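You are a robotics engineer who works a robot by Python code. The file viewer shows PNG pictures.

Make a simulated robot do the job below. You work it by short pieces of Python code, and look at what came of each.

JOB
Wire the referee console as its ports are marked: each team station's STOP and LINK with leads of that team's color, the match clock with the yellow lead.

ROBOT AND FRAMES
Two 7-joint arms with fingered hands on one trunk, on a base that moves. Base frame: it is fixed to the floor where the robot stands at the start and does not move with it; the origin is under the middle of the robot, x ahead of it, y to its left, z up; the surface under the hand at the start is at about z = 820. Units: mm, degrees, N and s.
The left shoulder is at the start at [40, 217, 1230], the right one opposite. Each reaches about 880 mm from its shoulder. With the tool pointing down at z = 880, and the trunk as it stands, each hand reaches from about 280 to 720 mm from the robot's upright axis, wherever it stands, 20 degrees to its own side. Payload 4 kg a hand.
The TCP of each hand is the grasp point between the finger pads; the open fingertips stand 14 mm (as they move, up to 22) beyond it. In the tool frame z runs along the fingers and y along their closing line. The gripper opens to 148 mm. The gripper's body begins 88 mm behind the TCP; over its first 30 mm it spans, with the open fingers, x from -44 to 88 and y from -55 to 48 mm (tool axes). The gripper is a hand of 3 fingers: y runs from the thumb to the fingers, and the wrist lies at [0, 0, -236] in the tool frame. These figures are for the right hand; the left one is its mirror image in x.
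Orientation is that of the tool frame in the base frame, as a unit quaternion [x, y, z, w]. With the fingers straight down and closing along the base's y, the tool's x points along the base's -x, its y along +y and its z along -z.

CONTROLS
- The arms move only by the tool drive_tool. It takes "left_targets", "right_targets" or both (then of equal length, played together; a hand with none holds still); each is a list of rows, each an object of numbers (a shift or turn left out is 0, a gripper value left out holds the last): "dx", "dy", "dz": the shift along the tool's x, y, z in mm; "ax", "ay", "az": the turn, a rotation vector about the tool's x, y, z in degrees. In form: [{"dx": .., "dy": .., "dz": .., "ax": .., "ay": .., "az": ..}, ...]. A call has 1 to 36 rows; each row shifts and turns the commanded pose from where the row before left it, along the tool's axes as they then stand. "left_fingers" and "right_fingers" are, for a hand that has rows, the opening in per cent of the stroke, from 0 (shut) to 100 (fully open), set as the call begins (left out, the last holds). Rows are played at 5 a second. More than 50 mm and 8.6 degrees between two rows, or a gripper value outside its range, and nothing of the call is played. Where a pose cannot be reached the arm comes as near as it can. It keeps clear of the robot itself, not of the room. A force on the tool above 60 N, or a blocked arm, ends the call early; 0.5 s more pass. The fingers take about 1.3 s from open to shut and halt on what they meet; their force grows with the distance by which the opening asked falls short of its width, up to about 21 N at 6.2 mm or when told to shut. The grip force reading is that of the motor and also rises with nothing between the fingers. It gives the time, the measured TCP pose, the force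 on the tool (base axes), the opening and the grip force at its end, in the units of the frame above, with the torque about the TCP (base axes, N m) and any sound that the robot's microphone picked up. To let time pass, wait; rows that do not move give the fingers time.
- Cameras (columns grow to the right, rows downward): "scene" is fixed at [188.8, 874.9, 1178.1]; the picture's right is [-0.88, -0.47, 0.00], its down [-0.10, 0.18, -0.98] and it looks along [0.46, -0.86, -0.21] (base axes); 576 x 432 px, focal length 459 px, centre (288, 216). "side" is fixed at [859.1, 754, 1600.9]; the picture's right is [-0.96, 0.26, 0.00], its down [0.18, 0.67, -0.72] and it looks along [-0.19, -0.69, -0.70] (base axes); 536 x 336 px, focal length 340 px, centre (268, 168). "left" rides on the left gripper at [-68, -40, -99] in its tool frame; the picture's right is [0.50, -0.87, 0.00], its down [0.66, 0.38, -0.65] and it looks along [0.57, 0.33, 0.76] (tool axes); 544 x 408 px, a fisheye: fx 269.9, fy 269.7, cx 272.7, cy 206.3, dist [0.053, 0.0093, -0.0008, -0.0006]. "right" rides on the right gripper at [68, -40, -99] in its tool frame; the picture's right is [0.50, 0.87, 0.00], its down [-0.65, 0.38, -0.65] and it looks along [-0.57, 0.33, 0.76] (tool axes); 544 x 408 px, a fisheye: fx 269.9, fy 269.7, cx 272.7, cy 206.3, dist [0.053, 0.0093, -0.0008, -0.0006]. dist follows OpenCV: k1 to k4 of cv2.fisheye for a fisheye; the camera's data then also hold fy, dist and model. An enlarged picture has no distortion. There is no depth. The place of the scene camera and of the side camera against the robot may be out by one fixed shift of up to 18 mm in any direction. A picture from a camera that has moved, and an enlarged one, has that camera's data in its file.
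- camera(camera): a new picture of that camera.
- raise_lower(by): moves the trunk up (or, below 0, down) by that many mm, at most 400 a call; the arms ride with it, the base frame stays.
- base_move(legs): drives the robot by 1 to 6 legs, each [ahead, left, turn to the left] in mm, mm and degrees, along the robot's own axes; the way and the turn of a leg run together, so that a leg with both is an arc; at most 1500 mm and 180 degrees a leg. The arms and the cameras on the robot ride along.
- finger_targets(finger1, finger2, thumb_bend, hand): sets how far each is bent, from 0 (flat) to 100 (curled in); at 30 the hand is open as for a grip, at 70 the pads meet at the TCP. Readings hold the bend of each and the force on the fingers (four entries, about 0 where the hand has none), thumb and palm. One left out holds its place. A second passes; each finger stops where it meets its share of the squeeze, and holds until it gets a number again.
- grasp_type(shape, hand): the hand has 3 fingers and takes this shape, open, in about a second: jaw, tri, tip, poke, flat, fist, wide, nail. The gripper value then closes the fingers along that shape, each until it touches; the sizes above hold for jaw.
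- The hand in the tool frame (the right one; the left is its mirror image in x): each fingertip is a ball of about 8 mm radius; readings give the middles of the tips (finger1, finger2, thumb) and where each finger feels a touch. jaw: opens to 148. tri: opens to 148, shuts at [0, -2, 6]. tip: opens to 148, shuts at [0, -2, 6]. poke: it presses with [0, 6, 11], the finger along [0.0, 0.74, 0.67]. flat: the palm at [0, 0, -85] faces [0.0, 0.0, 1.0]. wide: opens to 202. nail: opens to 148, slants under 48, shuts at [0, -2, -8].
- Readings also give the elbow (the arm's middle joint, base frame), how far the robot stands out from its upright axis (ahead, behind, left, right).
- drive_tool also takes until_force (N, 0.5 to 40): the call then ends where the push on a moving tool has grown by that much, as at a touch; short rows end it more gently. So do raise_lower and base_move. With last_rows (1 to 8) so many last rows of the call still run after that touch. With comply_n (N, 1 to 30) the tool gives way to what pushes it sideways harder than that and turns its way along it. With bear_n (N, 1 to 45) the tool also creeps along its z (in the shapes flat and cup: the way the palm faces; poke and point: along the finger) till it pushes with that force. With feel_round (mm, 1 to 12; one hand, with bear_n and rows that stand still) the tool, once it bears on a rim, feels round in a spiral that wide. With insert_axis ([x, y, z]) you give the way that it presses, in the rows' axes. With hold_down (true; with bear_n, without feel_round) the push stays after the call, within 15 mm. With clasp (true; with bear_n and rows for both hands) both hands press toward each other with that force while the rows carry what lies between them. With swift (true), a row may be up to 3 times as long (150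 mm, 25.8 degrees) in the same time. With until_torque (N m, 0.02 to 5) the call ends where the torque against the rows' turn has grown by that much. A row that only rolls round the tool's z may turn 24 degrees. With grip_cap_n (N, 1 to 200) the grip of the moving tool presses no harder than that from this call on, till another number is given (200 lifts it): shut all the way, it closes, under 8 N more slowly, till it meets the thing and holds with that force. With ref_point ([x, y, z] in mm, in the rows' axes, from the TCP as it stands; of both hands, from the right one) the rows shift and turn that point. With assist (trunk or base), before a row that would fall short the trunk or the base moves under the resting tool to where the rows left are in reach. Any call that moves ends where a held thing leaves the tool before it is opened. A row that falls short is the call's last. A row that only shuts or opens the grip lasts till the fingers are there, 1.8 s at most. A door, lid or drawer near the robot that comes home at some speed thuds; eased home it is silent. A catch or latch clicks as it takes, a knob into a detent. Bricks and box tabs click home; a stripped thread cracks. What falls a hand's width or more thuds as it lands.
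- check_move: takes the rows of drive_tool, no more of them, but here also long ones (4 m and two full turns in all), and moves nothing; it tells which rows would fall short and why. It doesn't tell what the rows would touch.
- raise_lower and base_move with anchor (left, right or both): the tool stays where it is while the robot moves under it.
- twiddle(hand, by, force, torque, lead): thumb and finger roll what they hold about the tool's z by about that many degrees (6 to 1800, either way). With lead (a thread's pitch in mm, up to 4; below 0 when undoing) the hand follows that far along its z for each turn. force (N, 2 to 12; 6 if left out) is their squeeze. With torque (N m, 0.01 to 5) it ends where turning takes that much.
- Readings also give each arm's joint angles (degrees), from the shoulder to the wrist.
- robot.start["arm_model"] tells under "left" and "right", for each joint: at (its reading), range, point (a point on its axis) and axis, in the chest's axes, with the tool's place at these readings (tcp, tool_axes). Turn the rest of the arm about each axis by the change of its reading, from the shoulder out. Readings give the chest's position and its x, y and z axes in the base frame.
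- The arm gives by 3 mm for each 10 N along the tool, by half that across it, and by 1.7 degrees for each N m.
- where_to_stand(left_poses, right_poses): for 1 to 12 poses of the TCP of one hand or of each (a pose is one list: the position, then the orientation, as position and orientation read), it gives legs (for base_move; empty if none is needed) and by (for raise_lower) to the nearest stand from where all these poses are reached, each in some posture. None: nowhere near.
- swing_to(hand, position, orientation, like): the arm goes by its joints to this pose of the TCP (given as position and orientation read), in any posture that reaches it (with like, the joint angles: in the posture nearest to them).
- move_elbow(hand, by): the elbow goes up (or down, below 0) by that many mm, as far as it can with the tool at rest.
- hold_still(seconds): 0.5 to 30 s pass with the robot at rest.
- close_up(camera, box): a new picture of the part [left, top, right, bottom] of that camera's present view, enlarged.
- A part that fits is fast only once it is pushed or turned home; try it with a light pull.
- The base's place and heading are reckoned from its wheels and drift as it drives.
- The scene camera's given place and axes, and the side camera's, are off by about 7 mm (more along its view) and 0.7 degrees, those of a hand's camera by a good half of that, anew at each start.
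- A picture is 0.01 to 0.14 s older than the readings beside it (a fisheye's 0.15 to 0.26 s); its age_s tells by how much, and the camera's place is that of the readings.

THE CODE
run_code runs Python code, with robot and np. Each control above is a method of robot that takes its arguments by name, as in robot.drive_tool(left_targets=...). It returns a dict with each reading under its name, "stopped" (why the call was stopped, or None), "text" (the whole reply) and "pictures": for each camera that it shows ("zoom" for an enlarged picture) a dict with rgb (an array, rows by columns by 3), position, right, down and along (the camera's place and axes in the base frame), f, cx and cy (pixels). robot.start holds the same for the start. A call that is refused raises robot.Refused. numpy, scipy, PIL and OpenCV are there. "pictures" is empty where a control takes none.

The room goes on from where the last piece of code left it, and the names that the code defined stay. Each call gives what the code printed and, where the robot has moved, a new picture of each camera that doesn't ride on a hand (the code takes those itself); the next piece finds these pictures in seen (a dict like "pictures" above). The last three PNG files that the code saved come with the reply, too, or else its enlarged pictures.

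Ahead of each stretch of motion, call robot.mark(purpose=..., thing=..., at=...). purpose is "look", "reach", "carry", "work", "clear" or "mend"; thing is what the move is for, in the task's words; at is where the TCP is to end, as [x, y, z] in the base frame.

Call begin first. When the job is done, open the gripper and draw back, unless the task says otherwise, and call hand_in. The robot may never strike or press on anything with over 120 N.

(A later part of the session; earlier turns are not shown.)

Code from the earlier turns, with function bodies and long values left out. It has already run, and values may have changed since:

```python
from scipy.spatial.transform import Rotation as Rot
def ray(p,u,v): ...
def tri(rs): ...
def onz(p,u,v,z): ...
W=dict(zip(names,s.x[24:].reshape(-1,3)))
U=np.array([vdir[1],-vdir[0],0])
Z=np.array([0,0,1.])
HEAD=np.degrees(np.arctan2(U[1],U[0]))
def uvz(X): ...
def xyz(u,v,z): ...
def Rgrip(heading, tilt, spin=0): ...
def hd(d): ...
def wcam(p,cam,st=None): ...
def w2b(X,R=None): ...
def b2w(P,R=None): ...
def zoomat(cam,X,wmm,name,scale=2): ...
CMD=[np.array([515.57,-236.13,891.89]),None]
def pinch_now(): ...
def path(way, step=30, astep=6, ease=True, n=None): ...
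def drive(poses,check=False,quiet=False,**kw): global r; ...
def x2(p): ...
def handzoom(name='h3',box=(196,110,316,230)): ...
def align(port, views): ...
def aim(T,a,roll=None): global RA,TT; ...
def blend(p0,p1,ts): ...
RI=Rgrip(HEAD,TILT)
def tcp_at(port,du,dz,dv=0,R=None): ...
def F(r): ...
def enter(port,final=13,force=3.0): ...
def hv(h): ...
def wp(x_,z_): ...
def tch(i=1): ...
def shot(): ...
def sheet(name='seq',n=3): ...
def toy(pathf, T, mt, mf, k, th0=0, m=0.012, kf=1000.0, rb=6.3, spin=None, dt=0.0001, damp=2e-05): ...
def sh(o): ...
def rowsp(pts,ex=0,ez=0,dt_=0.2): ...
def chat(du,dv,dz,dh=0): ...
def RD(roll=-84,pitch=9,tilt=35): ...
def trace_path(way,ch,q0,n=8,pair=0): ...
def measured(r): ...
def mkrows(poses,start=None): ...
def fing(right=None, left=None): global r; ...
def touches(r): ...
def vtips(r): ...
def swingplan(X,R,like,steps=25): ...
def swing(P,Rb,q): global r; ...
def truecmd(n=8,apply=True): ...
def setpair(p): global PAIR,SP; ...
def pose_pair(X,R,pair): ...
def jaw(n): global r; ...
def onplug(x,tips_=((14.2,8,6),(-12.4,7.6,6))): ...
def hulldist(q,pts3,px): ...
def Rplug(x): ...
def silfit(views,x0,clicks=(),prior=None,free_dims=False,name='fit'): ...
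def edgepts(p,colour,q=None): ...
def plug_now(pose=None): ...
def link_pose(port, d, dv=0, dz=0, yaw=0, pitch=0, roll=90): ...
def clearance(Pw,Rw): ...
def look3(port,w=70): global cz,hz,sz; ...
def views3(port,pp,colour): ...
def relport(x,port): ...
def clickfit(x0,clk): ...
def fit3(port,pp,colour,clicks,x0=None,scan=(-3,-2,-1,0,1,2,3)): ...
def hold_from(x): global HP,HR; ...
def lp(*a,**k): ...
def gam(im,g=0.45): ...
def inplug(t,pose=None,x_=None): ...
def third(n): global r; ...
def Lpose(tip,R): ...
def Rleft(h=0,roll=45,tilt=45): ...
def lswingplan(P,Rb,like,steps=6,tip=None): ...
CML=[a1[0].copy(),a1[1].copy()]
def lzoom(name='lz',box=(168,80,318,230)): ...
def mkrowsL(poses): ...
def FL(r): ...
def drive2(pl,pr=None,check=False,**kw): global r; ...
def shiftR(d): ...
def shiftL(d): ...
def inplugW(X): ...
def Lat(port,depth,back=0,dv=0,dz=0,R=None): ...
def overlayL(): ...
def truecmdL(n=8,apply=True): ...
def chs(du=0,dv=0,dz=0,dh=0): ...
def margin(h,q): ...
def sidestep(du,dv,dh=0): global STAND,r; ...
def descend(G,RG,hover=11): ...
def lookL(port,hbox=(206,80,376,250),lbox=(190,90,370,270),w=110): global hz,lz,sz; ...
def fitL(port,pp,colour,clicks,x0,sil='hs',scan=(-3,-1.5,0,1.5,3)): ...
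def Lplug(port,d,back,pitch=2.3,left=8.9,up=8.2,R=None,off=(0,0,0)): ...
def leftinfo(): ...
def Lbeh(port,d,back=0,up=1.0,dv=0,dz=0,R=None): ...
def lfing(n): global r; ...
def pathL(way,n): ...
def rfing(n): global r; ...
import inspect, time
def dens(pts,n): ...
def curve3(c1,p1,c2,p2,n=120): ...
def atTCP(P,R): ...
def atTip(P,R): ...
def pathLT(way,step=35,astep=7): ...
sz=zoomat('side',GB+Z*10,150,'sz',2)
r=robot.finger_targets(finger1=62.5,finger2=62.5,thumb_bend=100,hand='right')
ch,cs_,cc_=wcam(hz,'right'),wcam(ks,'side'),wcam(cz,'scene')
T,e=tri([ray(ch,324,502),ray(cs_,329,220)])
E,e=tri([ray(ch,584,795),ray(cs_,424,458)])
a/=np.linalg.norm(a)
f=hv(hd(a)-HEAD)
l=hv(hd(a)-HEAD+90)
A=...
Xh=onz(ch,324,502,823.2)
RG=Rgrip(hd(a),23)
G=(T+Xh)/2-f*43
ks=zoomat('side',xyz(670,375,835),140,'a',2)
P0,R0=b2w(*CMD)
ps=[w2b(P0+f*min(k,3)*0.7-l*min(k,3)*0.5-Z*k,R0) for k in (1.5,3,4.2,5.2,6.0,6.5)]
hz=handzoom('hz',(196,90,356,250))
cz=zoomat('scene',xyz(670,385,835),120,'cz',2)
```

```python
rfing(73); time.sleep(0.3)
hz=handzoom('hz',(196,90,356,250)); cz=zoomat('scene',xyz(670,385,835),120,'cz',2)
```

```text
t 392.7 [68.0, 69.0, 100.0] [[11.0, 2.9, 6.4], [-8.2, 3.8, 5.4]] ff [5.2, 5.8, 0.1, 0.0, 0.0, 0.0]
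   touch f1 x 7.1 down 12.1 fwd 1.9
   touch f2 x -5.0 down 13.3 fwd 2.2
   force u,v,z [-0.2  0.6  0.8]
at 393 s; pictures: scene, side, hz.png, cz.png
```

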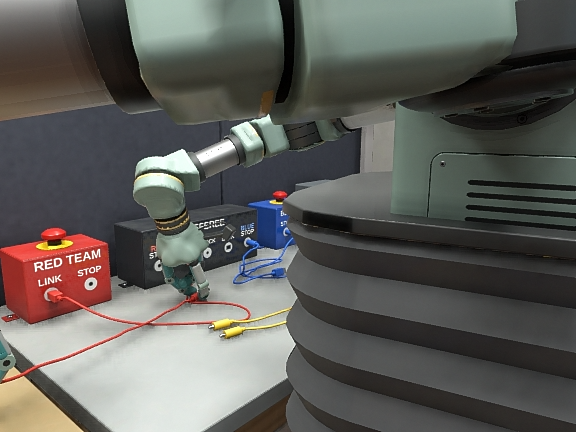

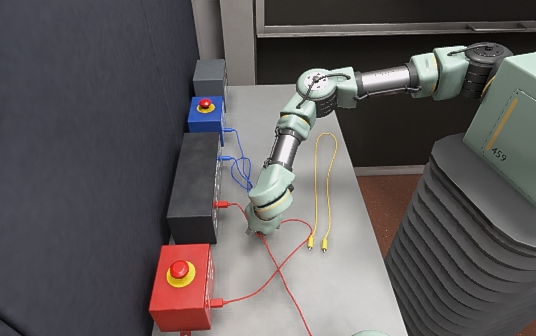

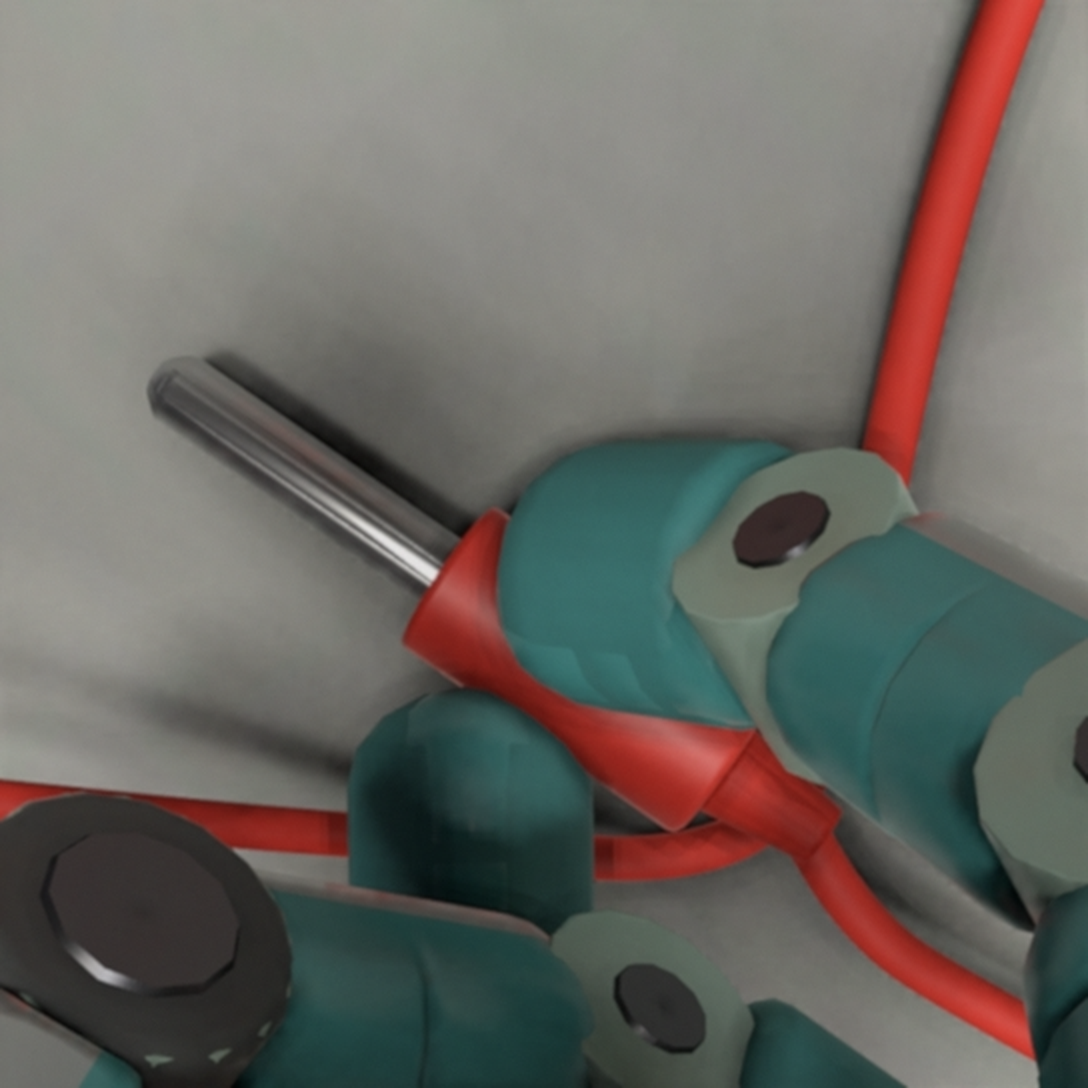

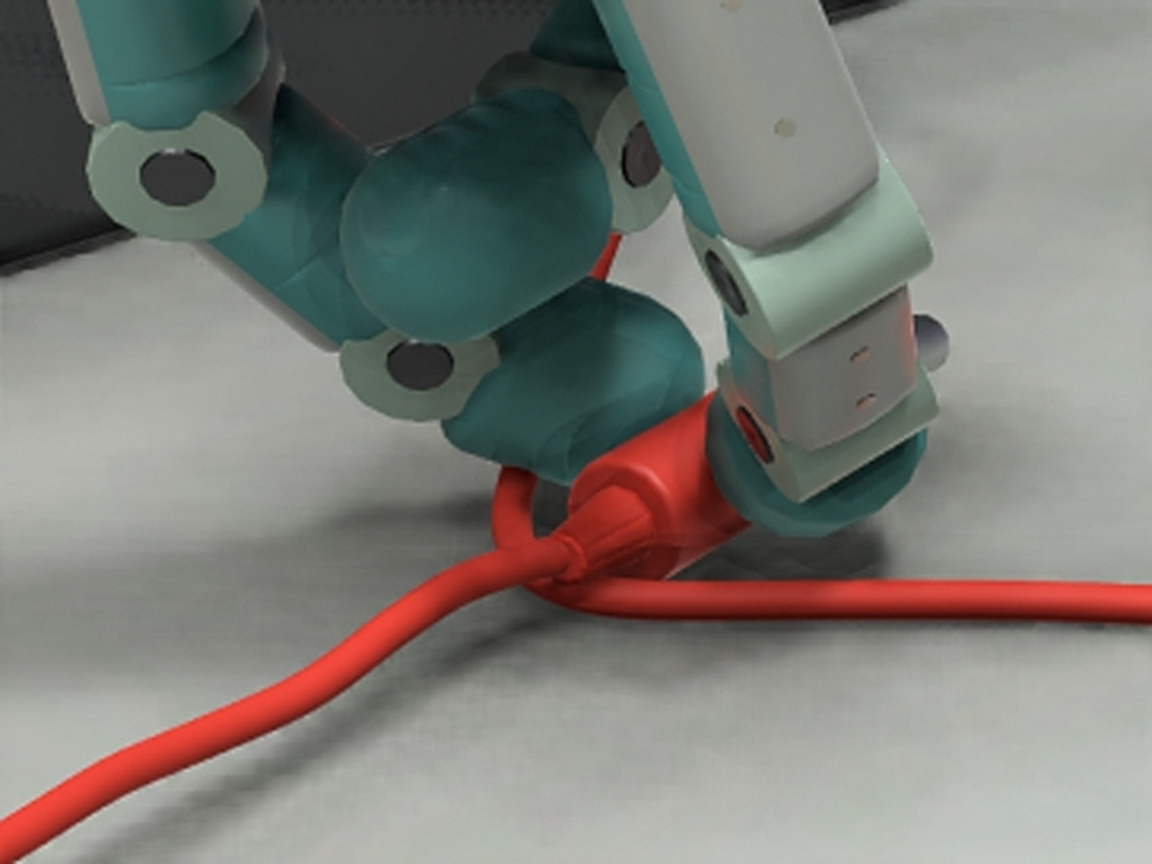

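```python
robot.mark(purpose='carry',thing='red STOP plug to the console',at=list(map(float,w2b(W['cRS']-U*62+Z*2.5))))
truecmd(); truecmdL()
X,Rr0=pinch_now(); P0,R0=b2w(*CML)
pr=path([(X+Z*7,Rr0),(X+Z*13+f*14-l*8,Rr0)],n=5); n=len(pr)
pl=[w2b(P0+xyz(12,-70,0)*k,R0) for k in (.15,.4,.7,.92,1)]
drive2(pl,pr); touches(r); print(r['right_fingertips']); time.sleep(0.3)
hz=handzoom('hz',(196,90,356,250)); cz=zoomat('scene',xyz(670,375,840),120,'cz',2)
```

```text
true cmd - CMD [0.1 0.1 0.8] sd 0.28
   true left cmd - CML [-1.   0.4 -0.2] sd 0.24
t 394.8 stop None P [693.4 607.4 865.4] uvz [541.8 745.8 865.4] F [-0.8, 0.0, 0.2] T [0.0, 0.02, 0.02] q [  80.   31.  -97.   91. -127.   94.   40.] base [170.1, 440.2, 0.8]
   bend [75.0, 75.0, 58.0] ff [25.2, 18.3, 0.0, 0.0, 26.2, 0.0] tips [[-5.0, 6.5, -11.1], [7.6, 7.5, -8.9], [0.4, -16.6, -7.4]] grip 20.7
   > left_touch: [[-1.0, 2.1, -5.9], [4.1, 4.0, -7.7], [-0.2, -12.6, -7.6]]
   > right_touch: [[8.1, 6.3, 10.7], [-5.4, 5.4, 12.3], -]
   > left joints allow a turn about the tool's z of: [220.0, -150.0]
   > right joints allow a turn about the tool's z of: [70.0, -300.0]
   left meas-cmd [0.8 0.2 1. ] | right [ 0.9 -0.9 -1.4] ff [5.2, 5.0, 0.1, 0.1, 0.0, 0.0]
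   left force u,v,z [-0.8 -0.2  0.2] ff [25.2, 18.3, 0.0, 0.0, 26.2, 0.0] touch [[-1.0, 2.1, -5.9], [4.1, 4.0, -7.7], [-0.2, -12.6, -7.6]]
   force u,v,z [ 0.3 -0.9  0.2]
   touch f1 x 8.1 down 12.4 fwd 1.0
   touch f2 x -5.4 down 13.2 fwd 2.6
[[12.6, 3.4, 5.6], [-8.2, 3.8, 5.4], [0.3, 28.5, -40.1]]
at 395 s; pictures: scene, side, hz.png, cz.png
```

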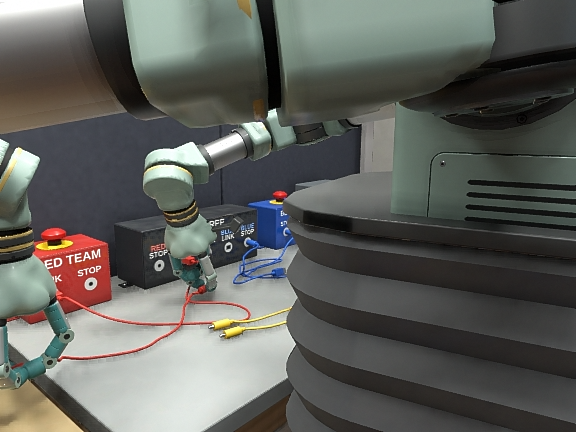

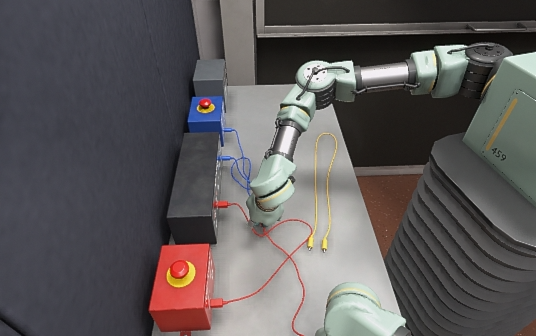

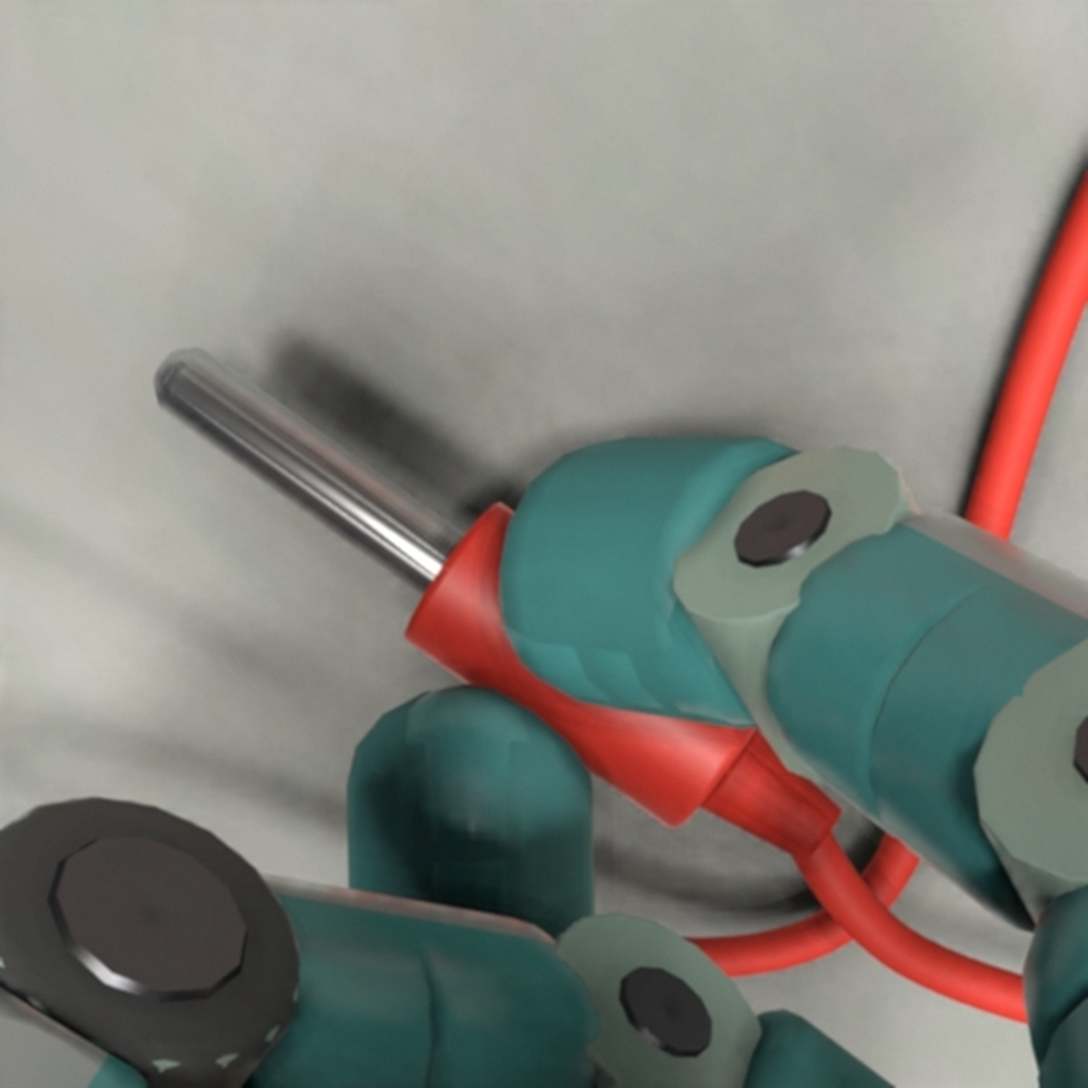

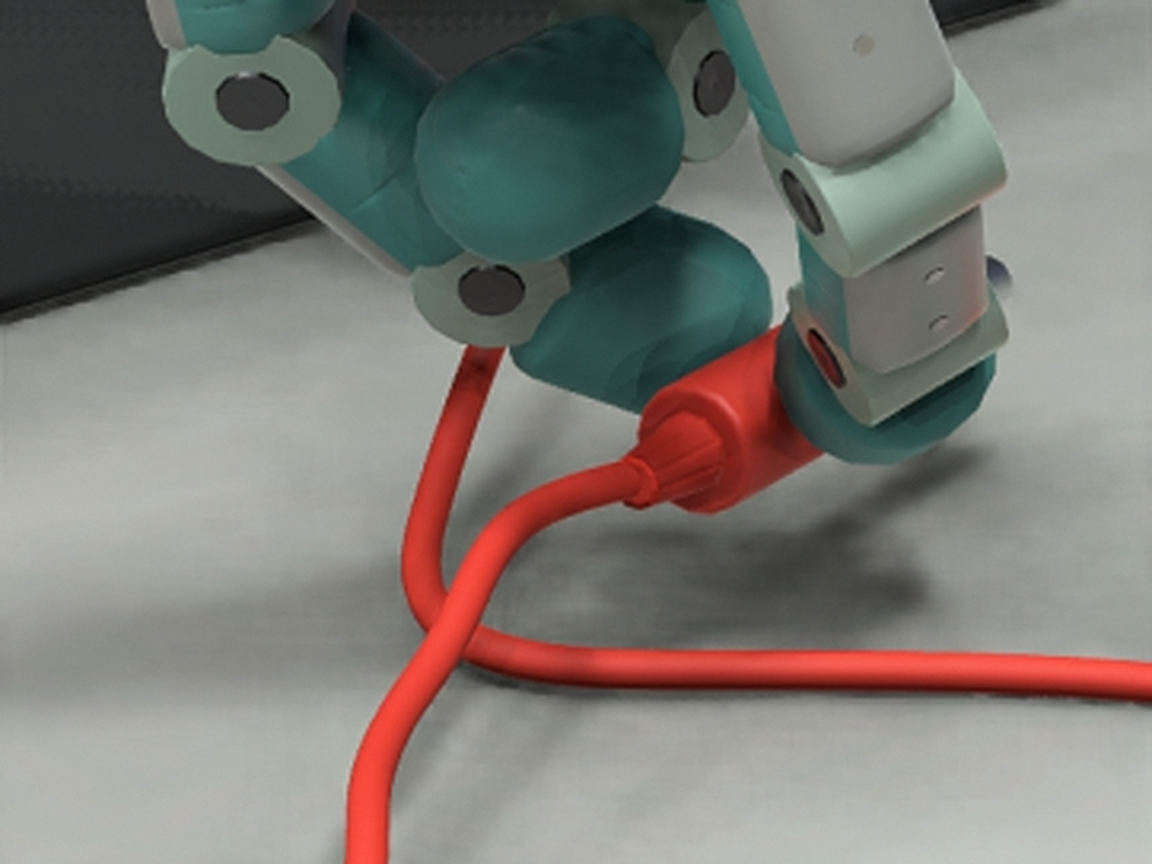

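```python
port='cRS'
wayR=[(xyz(668,368,880),Rgrip(HEAD-48,25)),(xyz(698,374,879),Rgrip(HEAD-10,28)),(W[port]-U*57+Z*6,Rgrip(HEAD,28))]
pr=path(wayR,step=16,astep=7); pr+=[pr[-1]]; n=len(pr); print(n)
P0,R0=b2w(*CML); RL1=Rot.from_euler('z',-28,degrees=True).as_matrix()@R0
t=np.clip(np.arange(1,n+1)/(n-3),0,1); t=0.5*t+0.5*(3*t**2-2*t**3)
pl=blend(CML,w2b(xyz(575,632,840),RL1),t)
drive2(pl,pr,check=True)
drive2(pl,pr); touches(r); print(r['right_joint angles']); time.sleep(0.3); look3(port)
```

```text
16
check: every row is in reach
left fingertips at the last pose, as now bent (base frame): [[701.0, 510.0, 851.0], [696.0, 499.0, 850.0], [721.0, 497.0, 848.0]]
right fingertips at the last pose, as now bent (base frame): [[800.0, 206.0, 872.0], [805.0, 226.0, 873.0], [760.0, 227.0, 901.0]]
t 399.4 stop None P [705.4 504.4 839.7] uvz [576.3 648.  839.7] F [0.0, 0.4, 0.8] T [-0.03, 0.0, -0.03] q [  80.   16. -100.   79. -124.   90.   18.] base [170.1, 440.2, 0.8]
   bend [75.0, 74.0, 58.0] ff [22.8, 17.6, 0.1, 0.0, 26.5, 0.0] tips [[-5.0, 6.5, -11.1], [7.6, 7.5, -8.9], [0.4, -16.6, -7.4]] grip 20.7
   > left_touch: [[-3.3, 2.2, -6.3], [4.7, 4.2, -8.2], [0.0, -11.9, -8.2]]
   > right_touch: [[6.9, 5.9, 12.0], [-4.8, 5.9, 13.1], -]
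   > left joints allow a turn about the tool's z of: [190.0, -170.0]
   > right joints allow a turn about the tool's z of: [130.0, -260.0]
   left meas-cmd [-0.4  0.8 -0.3] | right [ 0.7 -0.2 -0.4] ff [5.3, 5.0, 0.0, 0.0, 0.1, 0.0]
   left force u,v,z [-0.1  0.4  0.8] ff [22.8, 17.6, 0.1, 0.0, 26.5, 0.0] touch [[-3.3, 2.2, -6.3], [4.7, 4.2, -8.2], [0.0, -11.9, -8.2]]
   force u,v,z [-0.5 -0.7 -0.4]
   touch f1 x 6.9 down 13.2 fwd 2.0
   touch f2 x -4.8 down 14.1 fwd 2.7
[87.5, 35.6, -111.5, 92.0, -143.8, 71.5, 65.4]
at 399 s; pictures: scene, side, hz.png, sz.png, cz.png
```

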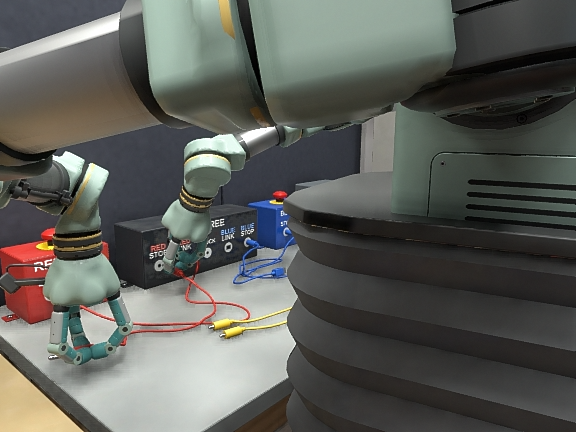

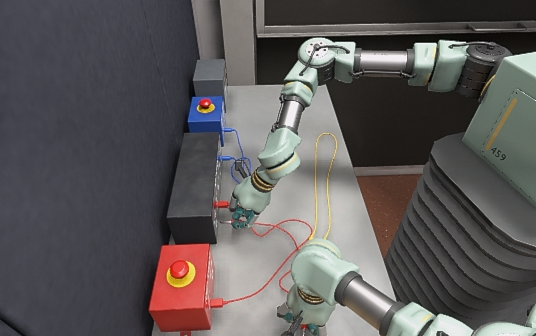

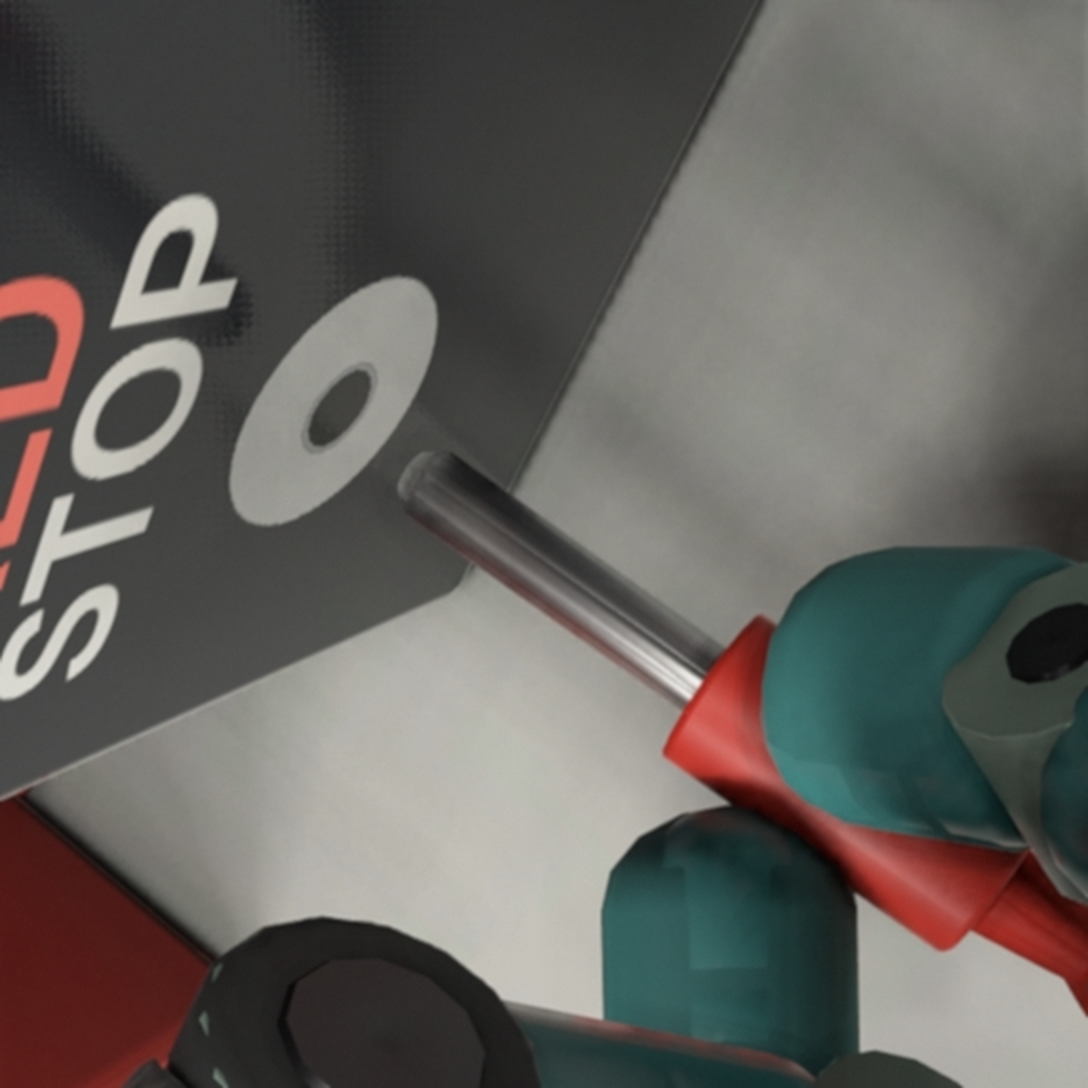

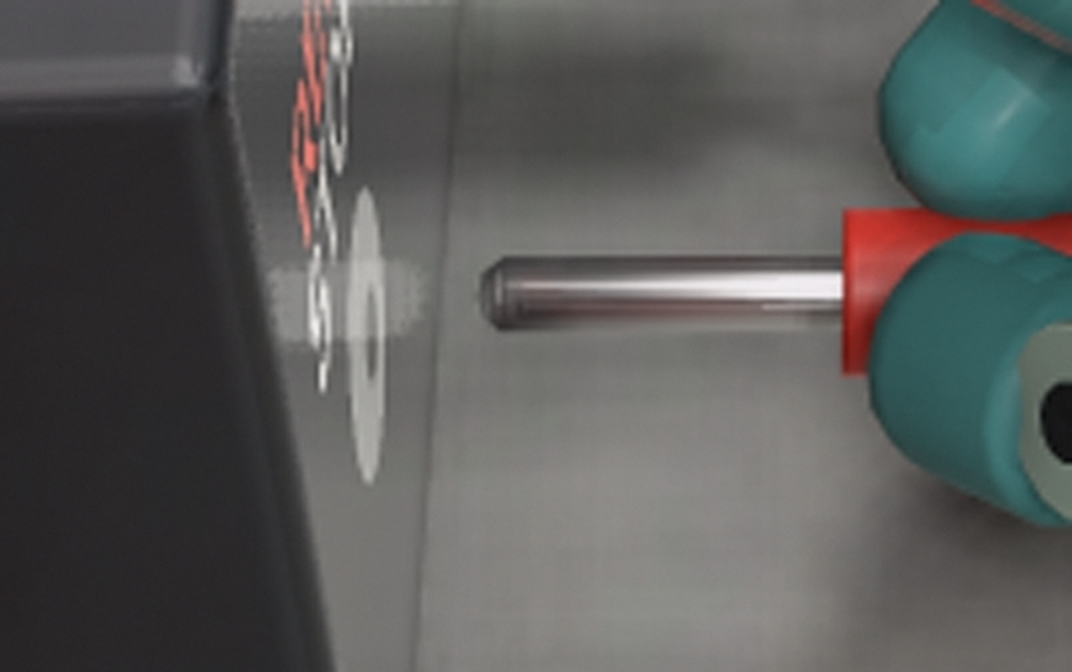

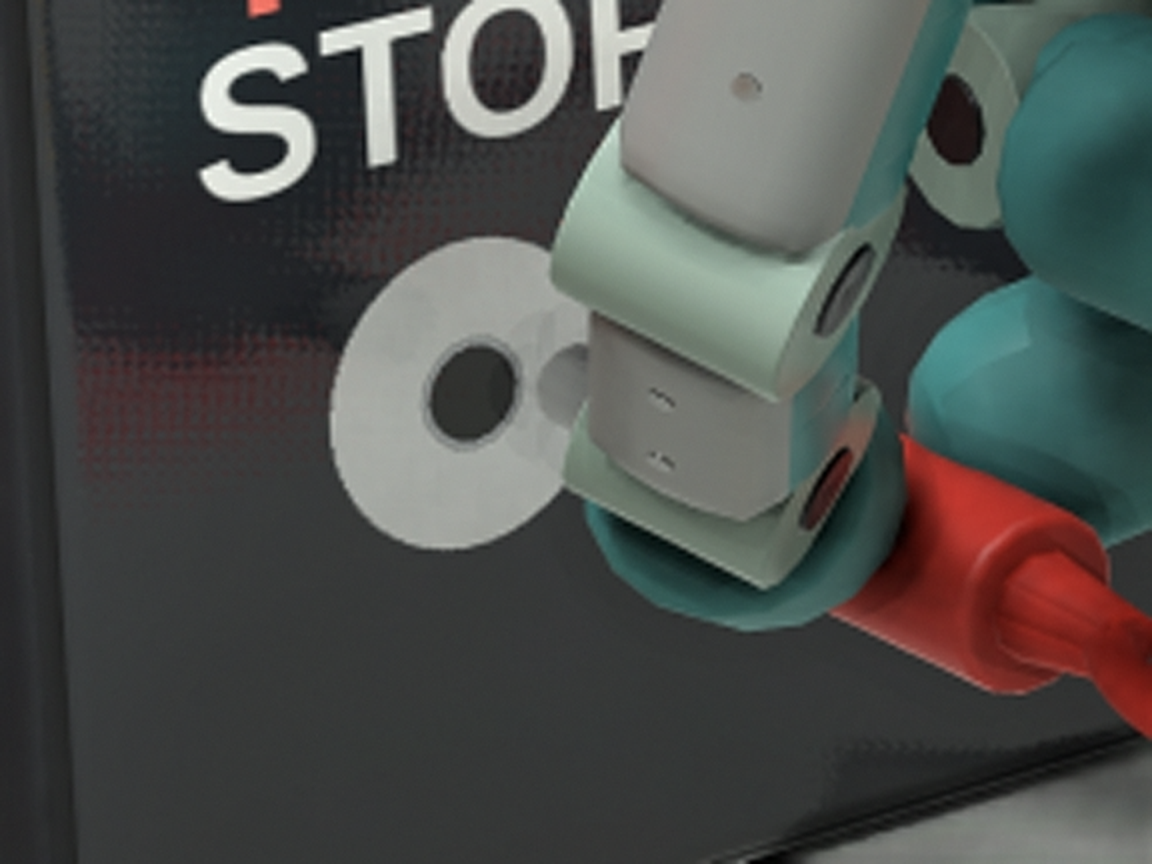

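```python
print(port)
look3(port)
import linecache
ks=[k for k in linecache.cache if k.startswith('code')]
print(len(ks), ks[-5:])
```

```text
cRS
286 ['code281', 'code282', 'code283', 'code284', 'code285']
at 399 s; pictures: hz.png, sz.png, cz.png
```

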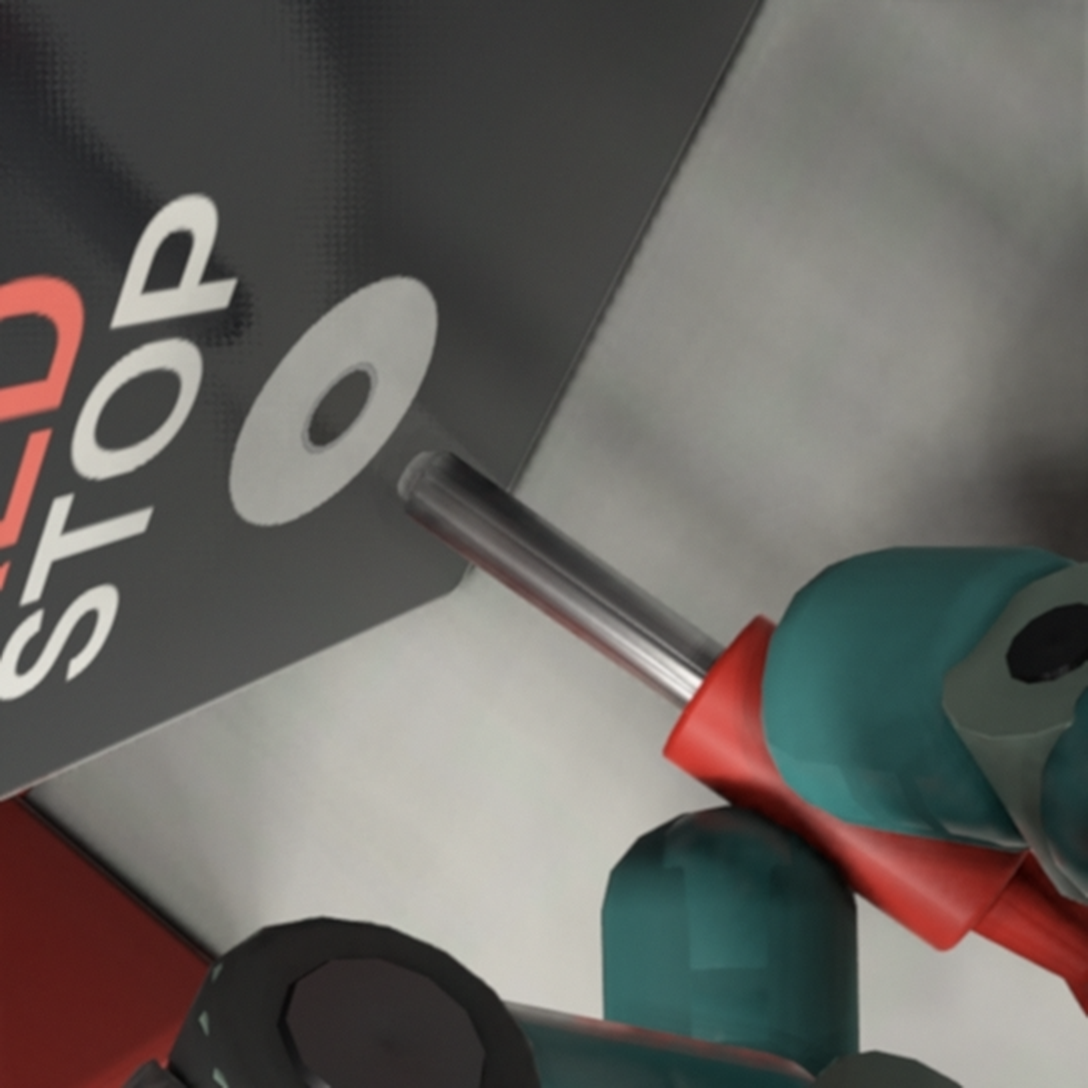

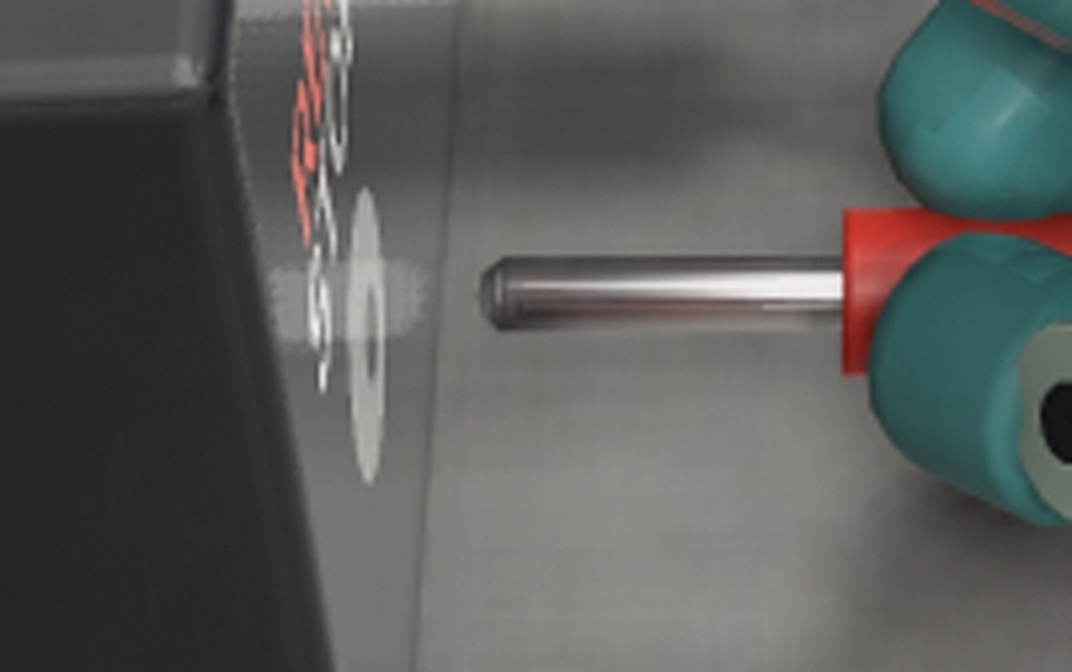

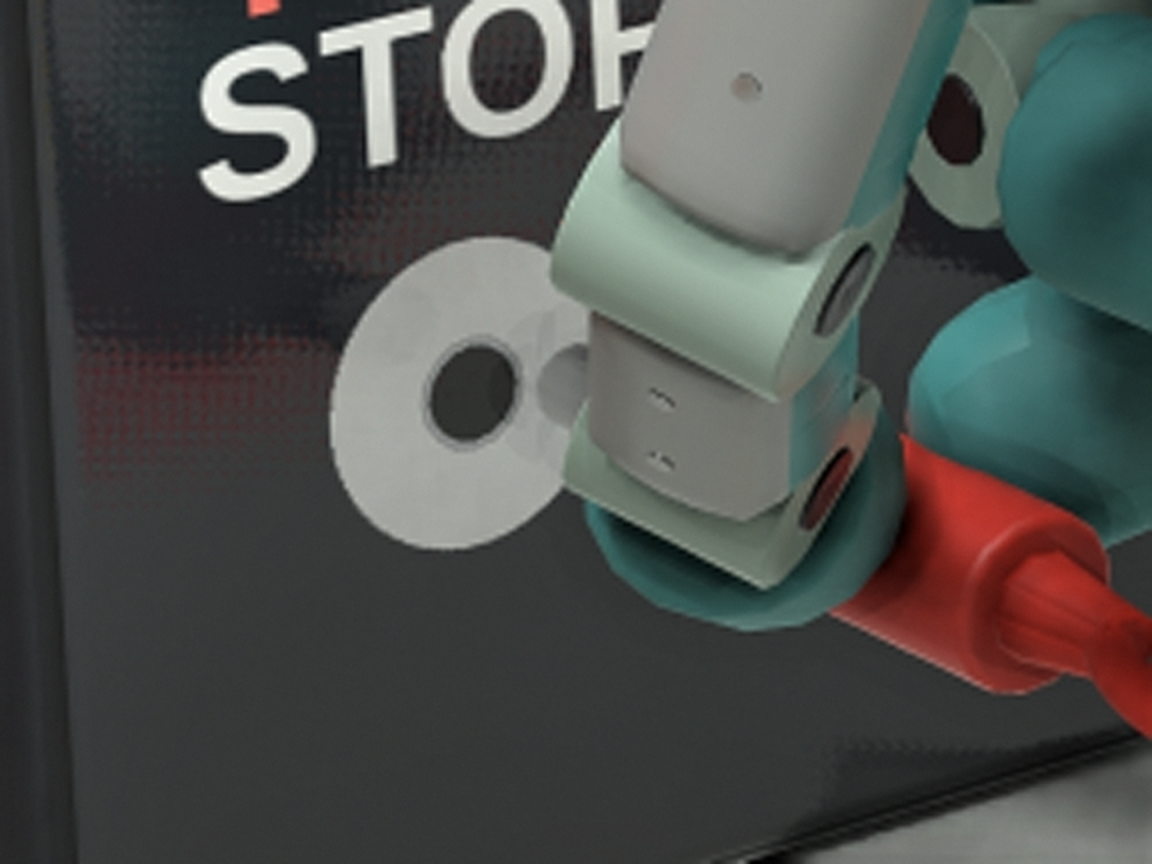

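```python
T,a=align(port,[(hz,'right',(340,407),(413,472),(712,677)),(sz,'side',(371,335),(481,294),(843,292))])
T,a=align(port,[(hz,'right',(340,407),(413,472),(990,890)),(sz,'side',(371,335),(481,294),(843,292))])
T3,a3=align(port,[(hz,'right',(340,407),(413,472),(712,677)),(sz,'side',(371,335),(481,294),(843,292)),(cz,'scene',(472,393),(570,386),(1035,605))])
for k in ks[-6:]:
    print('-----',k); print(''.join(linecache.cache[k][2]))
```

```text
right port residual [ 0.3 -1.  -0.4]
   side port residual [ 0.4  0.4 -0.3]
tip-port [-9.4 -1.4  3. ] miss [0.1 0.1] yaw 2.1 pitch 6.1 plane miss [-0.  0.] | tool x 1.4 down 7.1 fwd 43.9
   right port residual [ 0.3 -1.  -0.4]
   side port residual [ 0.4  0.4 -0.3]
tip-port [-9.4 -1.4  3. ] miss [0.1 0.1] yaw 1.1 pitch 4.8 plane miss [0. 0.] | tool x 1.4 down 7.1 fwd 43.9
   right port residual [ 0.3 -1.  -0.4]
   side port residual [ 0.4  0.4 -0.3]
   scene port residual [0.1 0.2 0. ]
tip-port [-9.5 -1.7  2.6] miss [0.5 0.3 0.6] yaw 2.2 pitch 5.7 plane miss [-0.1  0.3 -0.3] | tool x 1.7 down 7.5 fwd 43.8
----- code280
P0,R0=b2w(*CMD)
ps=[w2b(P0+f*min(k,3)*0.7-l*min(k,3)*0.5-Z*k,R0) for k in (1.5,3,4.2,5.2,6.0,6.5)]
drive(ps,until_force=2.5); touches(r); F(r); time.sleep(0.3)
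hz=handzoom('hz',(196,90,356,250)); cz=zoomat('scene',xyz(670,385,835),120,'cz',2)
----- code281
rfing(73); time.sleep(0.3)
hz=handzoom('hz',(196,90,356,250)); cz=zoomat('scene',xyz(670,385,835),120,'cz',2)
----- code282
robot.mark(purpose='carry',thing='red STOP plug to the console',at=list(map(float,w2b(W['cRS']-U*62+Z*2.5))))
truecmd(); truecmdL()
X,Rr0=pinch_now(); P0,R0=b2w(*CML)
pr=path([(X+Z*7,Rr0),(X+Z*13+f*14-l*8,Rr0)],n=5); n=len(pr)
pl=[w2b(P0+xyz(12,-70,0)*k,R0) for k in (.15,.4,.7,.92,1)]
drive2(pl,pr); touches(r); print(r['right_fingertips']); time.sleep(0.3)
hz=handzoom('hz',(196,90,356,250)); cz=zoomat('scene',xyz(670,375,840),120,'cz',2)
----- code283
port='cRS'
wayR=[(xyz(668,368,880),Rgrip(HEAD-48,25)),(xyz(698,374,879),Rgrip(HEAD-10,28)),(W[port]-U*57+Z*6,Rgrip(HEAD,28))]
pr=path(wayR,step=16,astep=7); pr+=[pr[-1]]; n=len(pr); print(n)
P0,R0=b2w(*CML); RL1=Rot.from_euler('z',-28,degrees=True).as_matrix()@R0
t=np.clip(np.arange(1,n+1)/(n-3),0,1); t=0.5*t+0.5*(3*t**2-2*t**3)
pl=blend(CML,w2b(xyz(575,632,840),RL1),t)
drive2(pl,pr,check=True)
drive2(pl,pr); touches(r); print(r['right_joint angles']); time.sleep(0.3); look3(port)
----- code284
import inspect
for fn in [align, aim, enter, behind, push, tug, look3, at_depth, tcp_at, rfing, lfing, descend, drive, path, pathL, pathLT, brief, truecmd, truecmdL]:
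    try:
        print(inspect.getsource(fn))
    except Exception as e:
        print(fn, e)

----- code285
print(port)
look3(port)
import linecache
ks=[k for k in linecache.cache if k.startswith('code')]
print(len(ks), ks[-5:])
at 399 s; pictures: none, as the robot has not moved
```

```python
m1=zoomat('side',W[port]-U*40+Z*50,260,'m1',1); m2=zoomat('scene',W[port]-U*40+Z*50,260,'m2',1)
Pw,Rw=b2w(*CMD); print(uvz(Pw-W[port]), r['right_fingertips'], r['right_bend'])
print(np.degrees(np.arccos(-Rw[2,2])), np.degrees(np.arccos(-RI[2,2])))
```

```text
[-52.1   0.   15.4] [[12.6, 3.4, 5.6], [-8.2, 3.8, 5.4], [-0.1, 28.2, -40.7]] [68.0, 70.0, 100.0]
27.999999999999996 35.0
at 399 s; pictures: m1.png, m2.png
```

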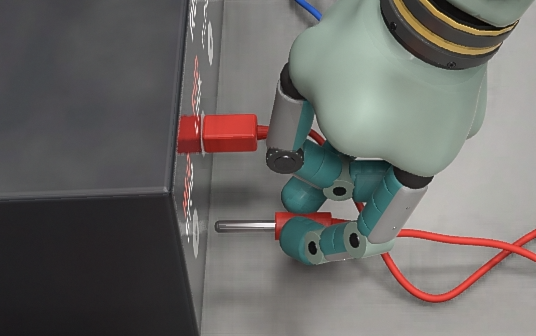

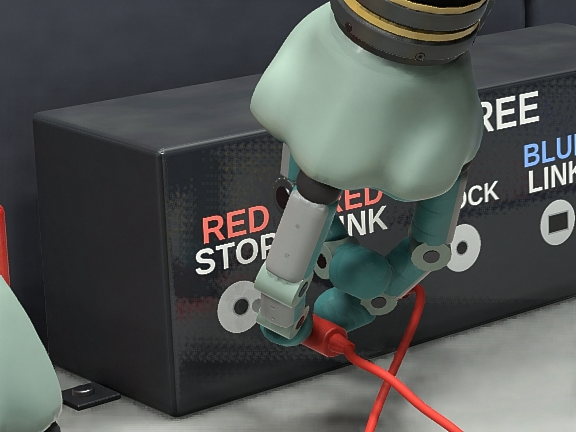

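```python
T,a=align(port,[(hz,'right',(340,407),(413,472),(850,783)),(sz,'side',(371,335),(481,294),(843,292))])
T=0.7*T+0.3*T3
aim(T,a)
robot.mark(purpose='work',thing='red STOP plug into the console RED STOP port',at=list(map(float,tcp_at(port,-31,9)[0])))
enter(port,13,3.5); look3(port)
```

```text
right port residual [ 0.3 -1.  -0.4]
   side port residual [ 0.4  0.4 -0.3]
tip-port [-9.4 -1.4  3. ] miss [0.1 0.1] yaw 1.4 pitch 5.2 plane miss [ 0. -0.] | tool x 1.4 down 7.1 fwd 43.9
t 402.4 stop None P [826.4 215.3 880. ] uvz [758.2 392.9 880. ] F [-2.8, 0.3, 0.4] T [0.02, 0.03, -0.03] q [  87.   32. -110.   80. -132.   71.   54.] base [170.0, 440.2, 0.8]
   bend [67.0, 69.0, 100.0] ff [6.1, 5.5, 0.0, 0.0, 0.0, 0.0] tips [[11.1, 5.5, 6.1], [-8.1, 3.3, 5.6], [-0.1, 28.2, -40.7]] grip 6.1
   > left_touch: [[-3.4, 2.5, -7.4], [5.1, 3.5, -7.0], [-0.5, -11.1, -7.5]]
   > right_touch: [[7.7, 7.0, 11.7], [-5.2, 6.6, 13.0], -]
   > right joints allow a turn about the tool's z of: [140.0, -240.0]
   pinch uvz [750.3 378.1 871.3] meas-cmd [-1.2  0.5 -0.7] rot [ 0.2  0.1 -0. ]
   touch f1 x 7.7 down 13.6 fwd 1.0
   touch f2 x -5.2 down 14.4 fwd 2.1
at 403 s; pictures: scene, side, hz.png, sz.png, cz.png
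```

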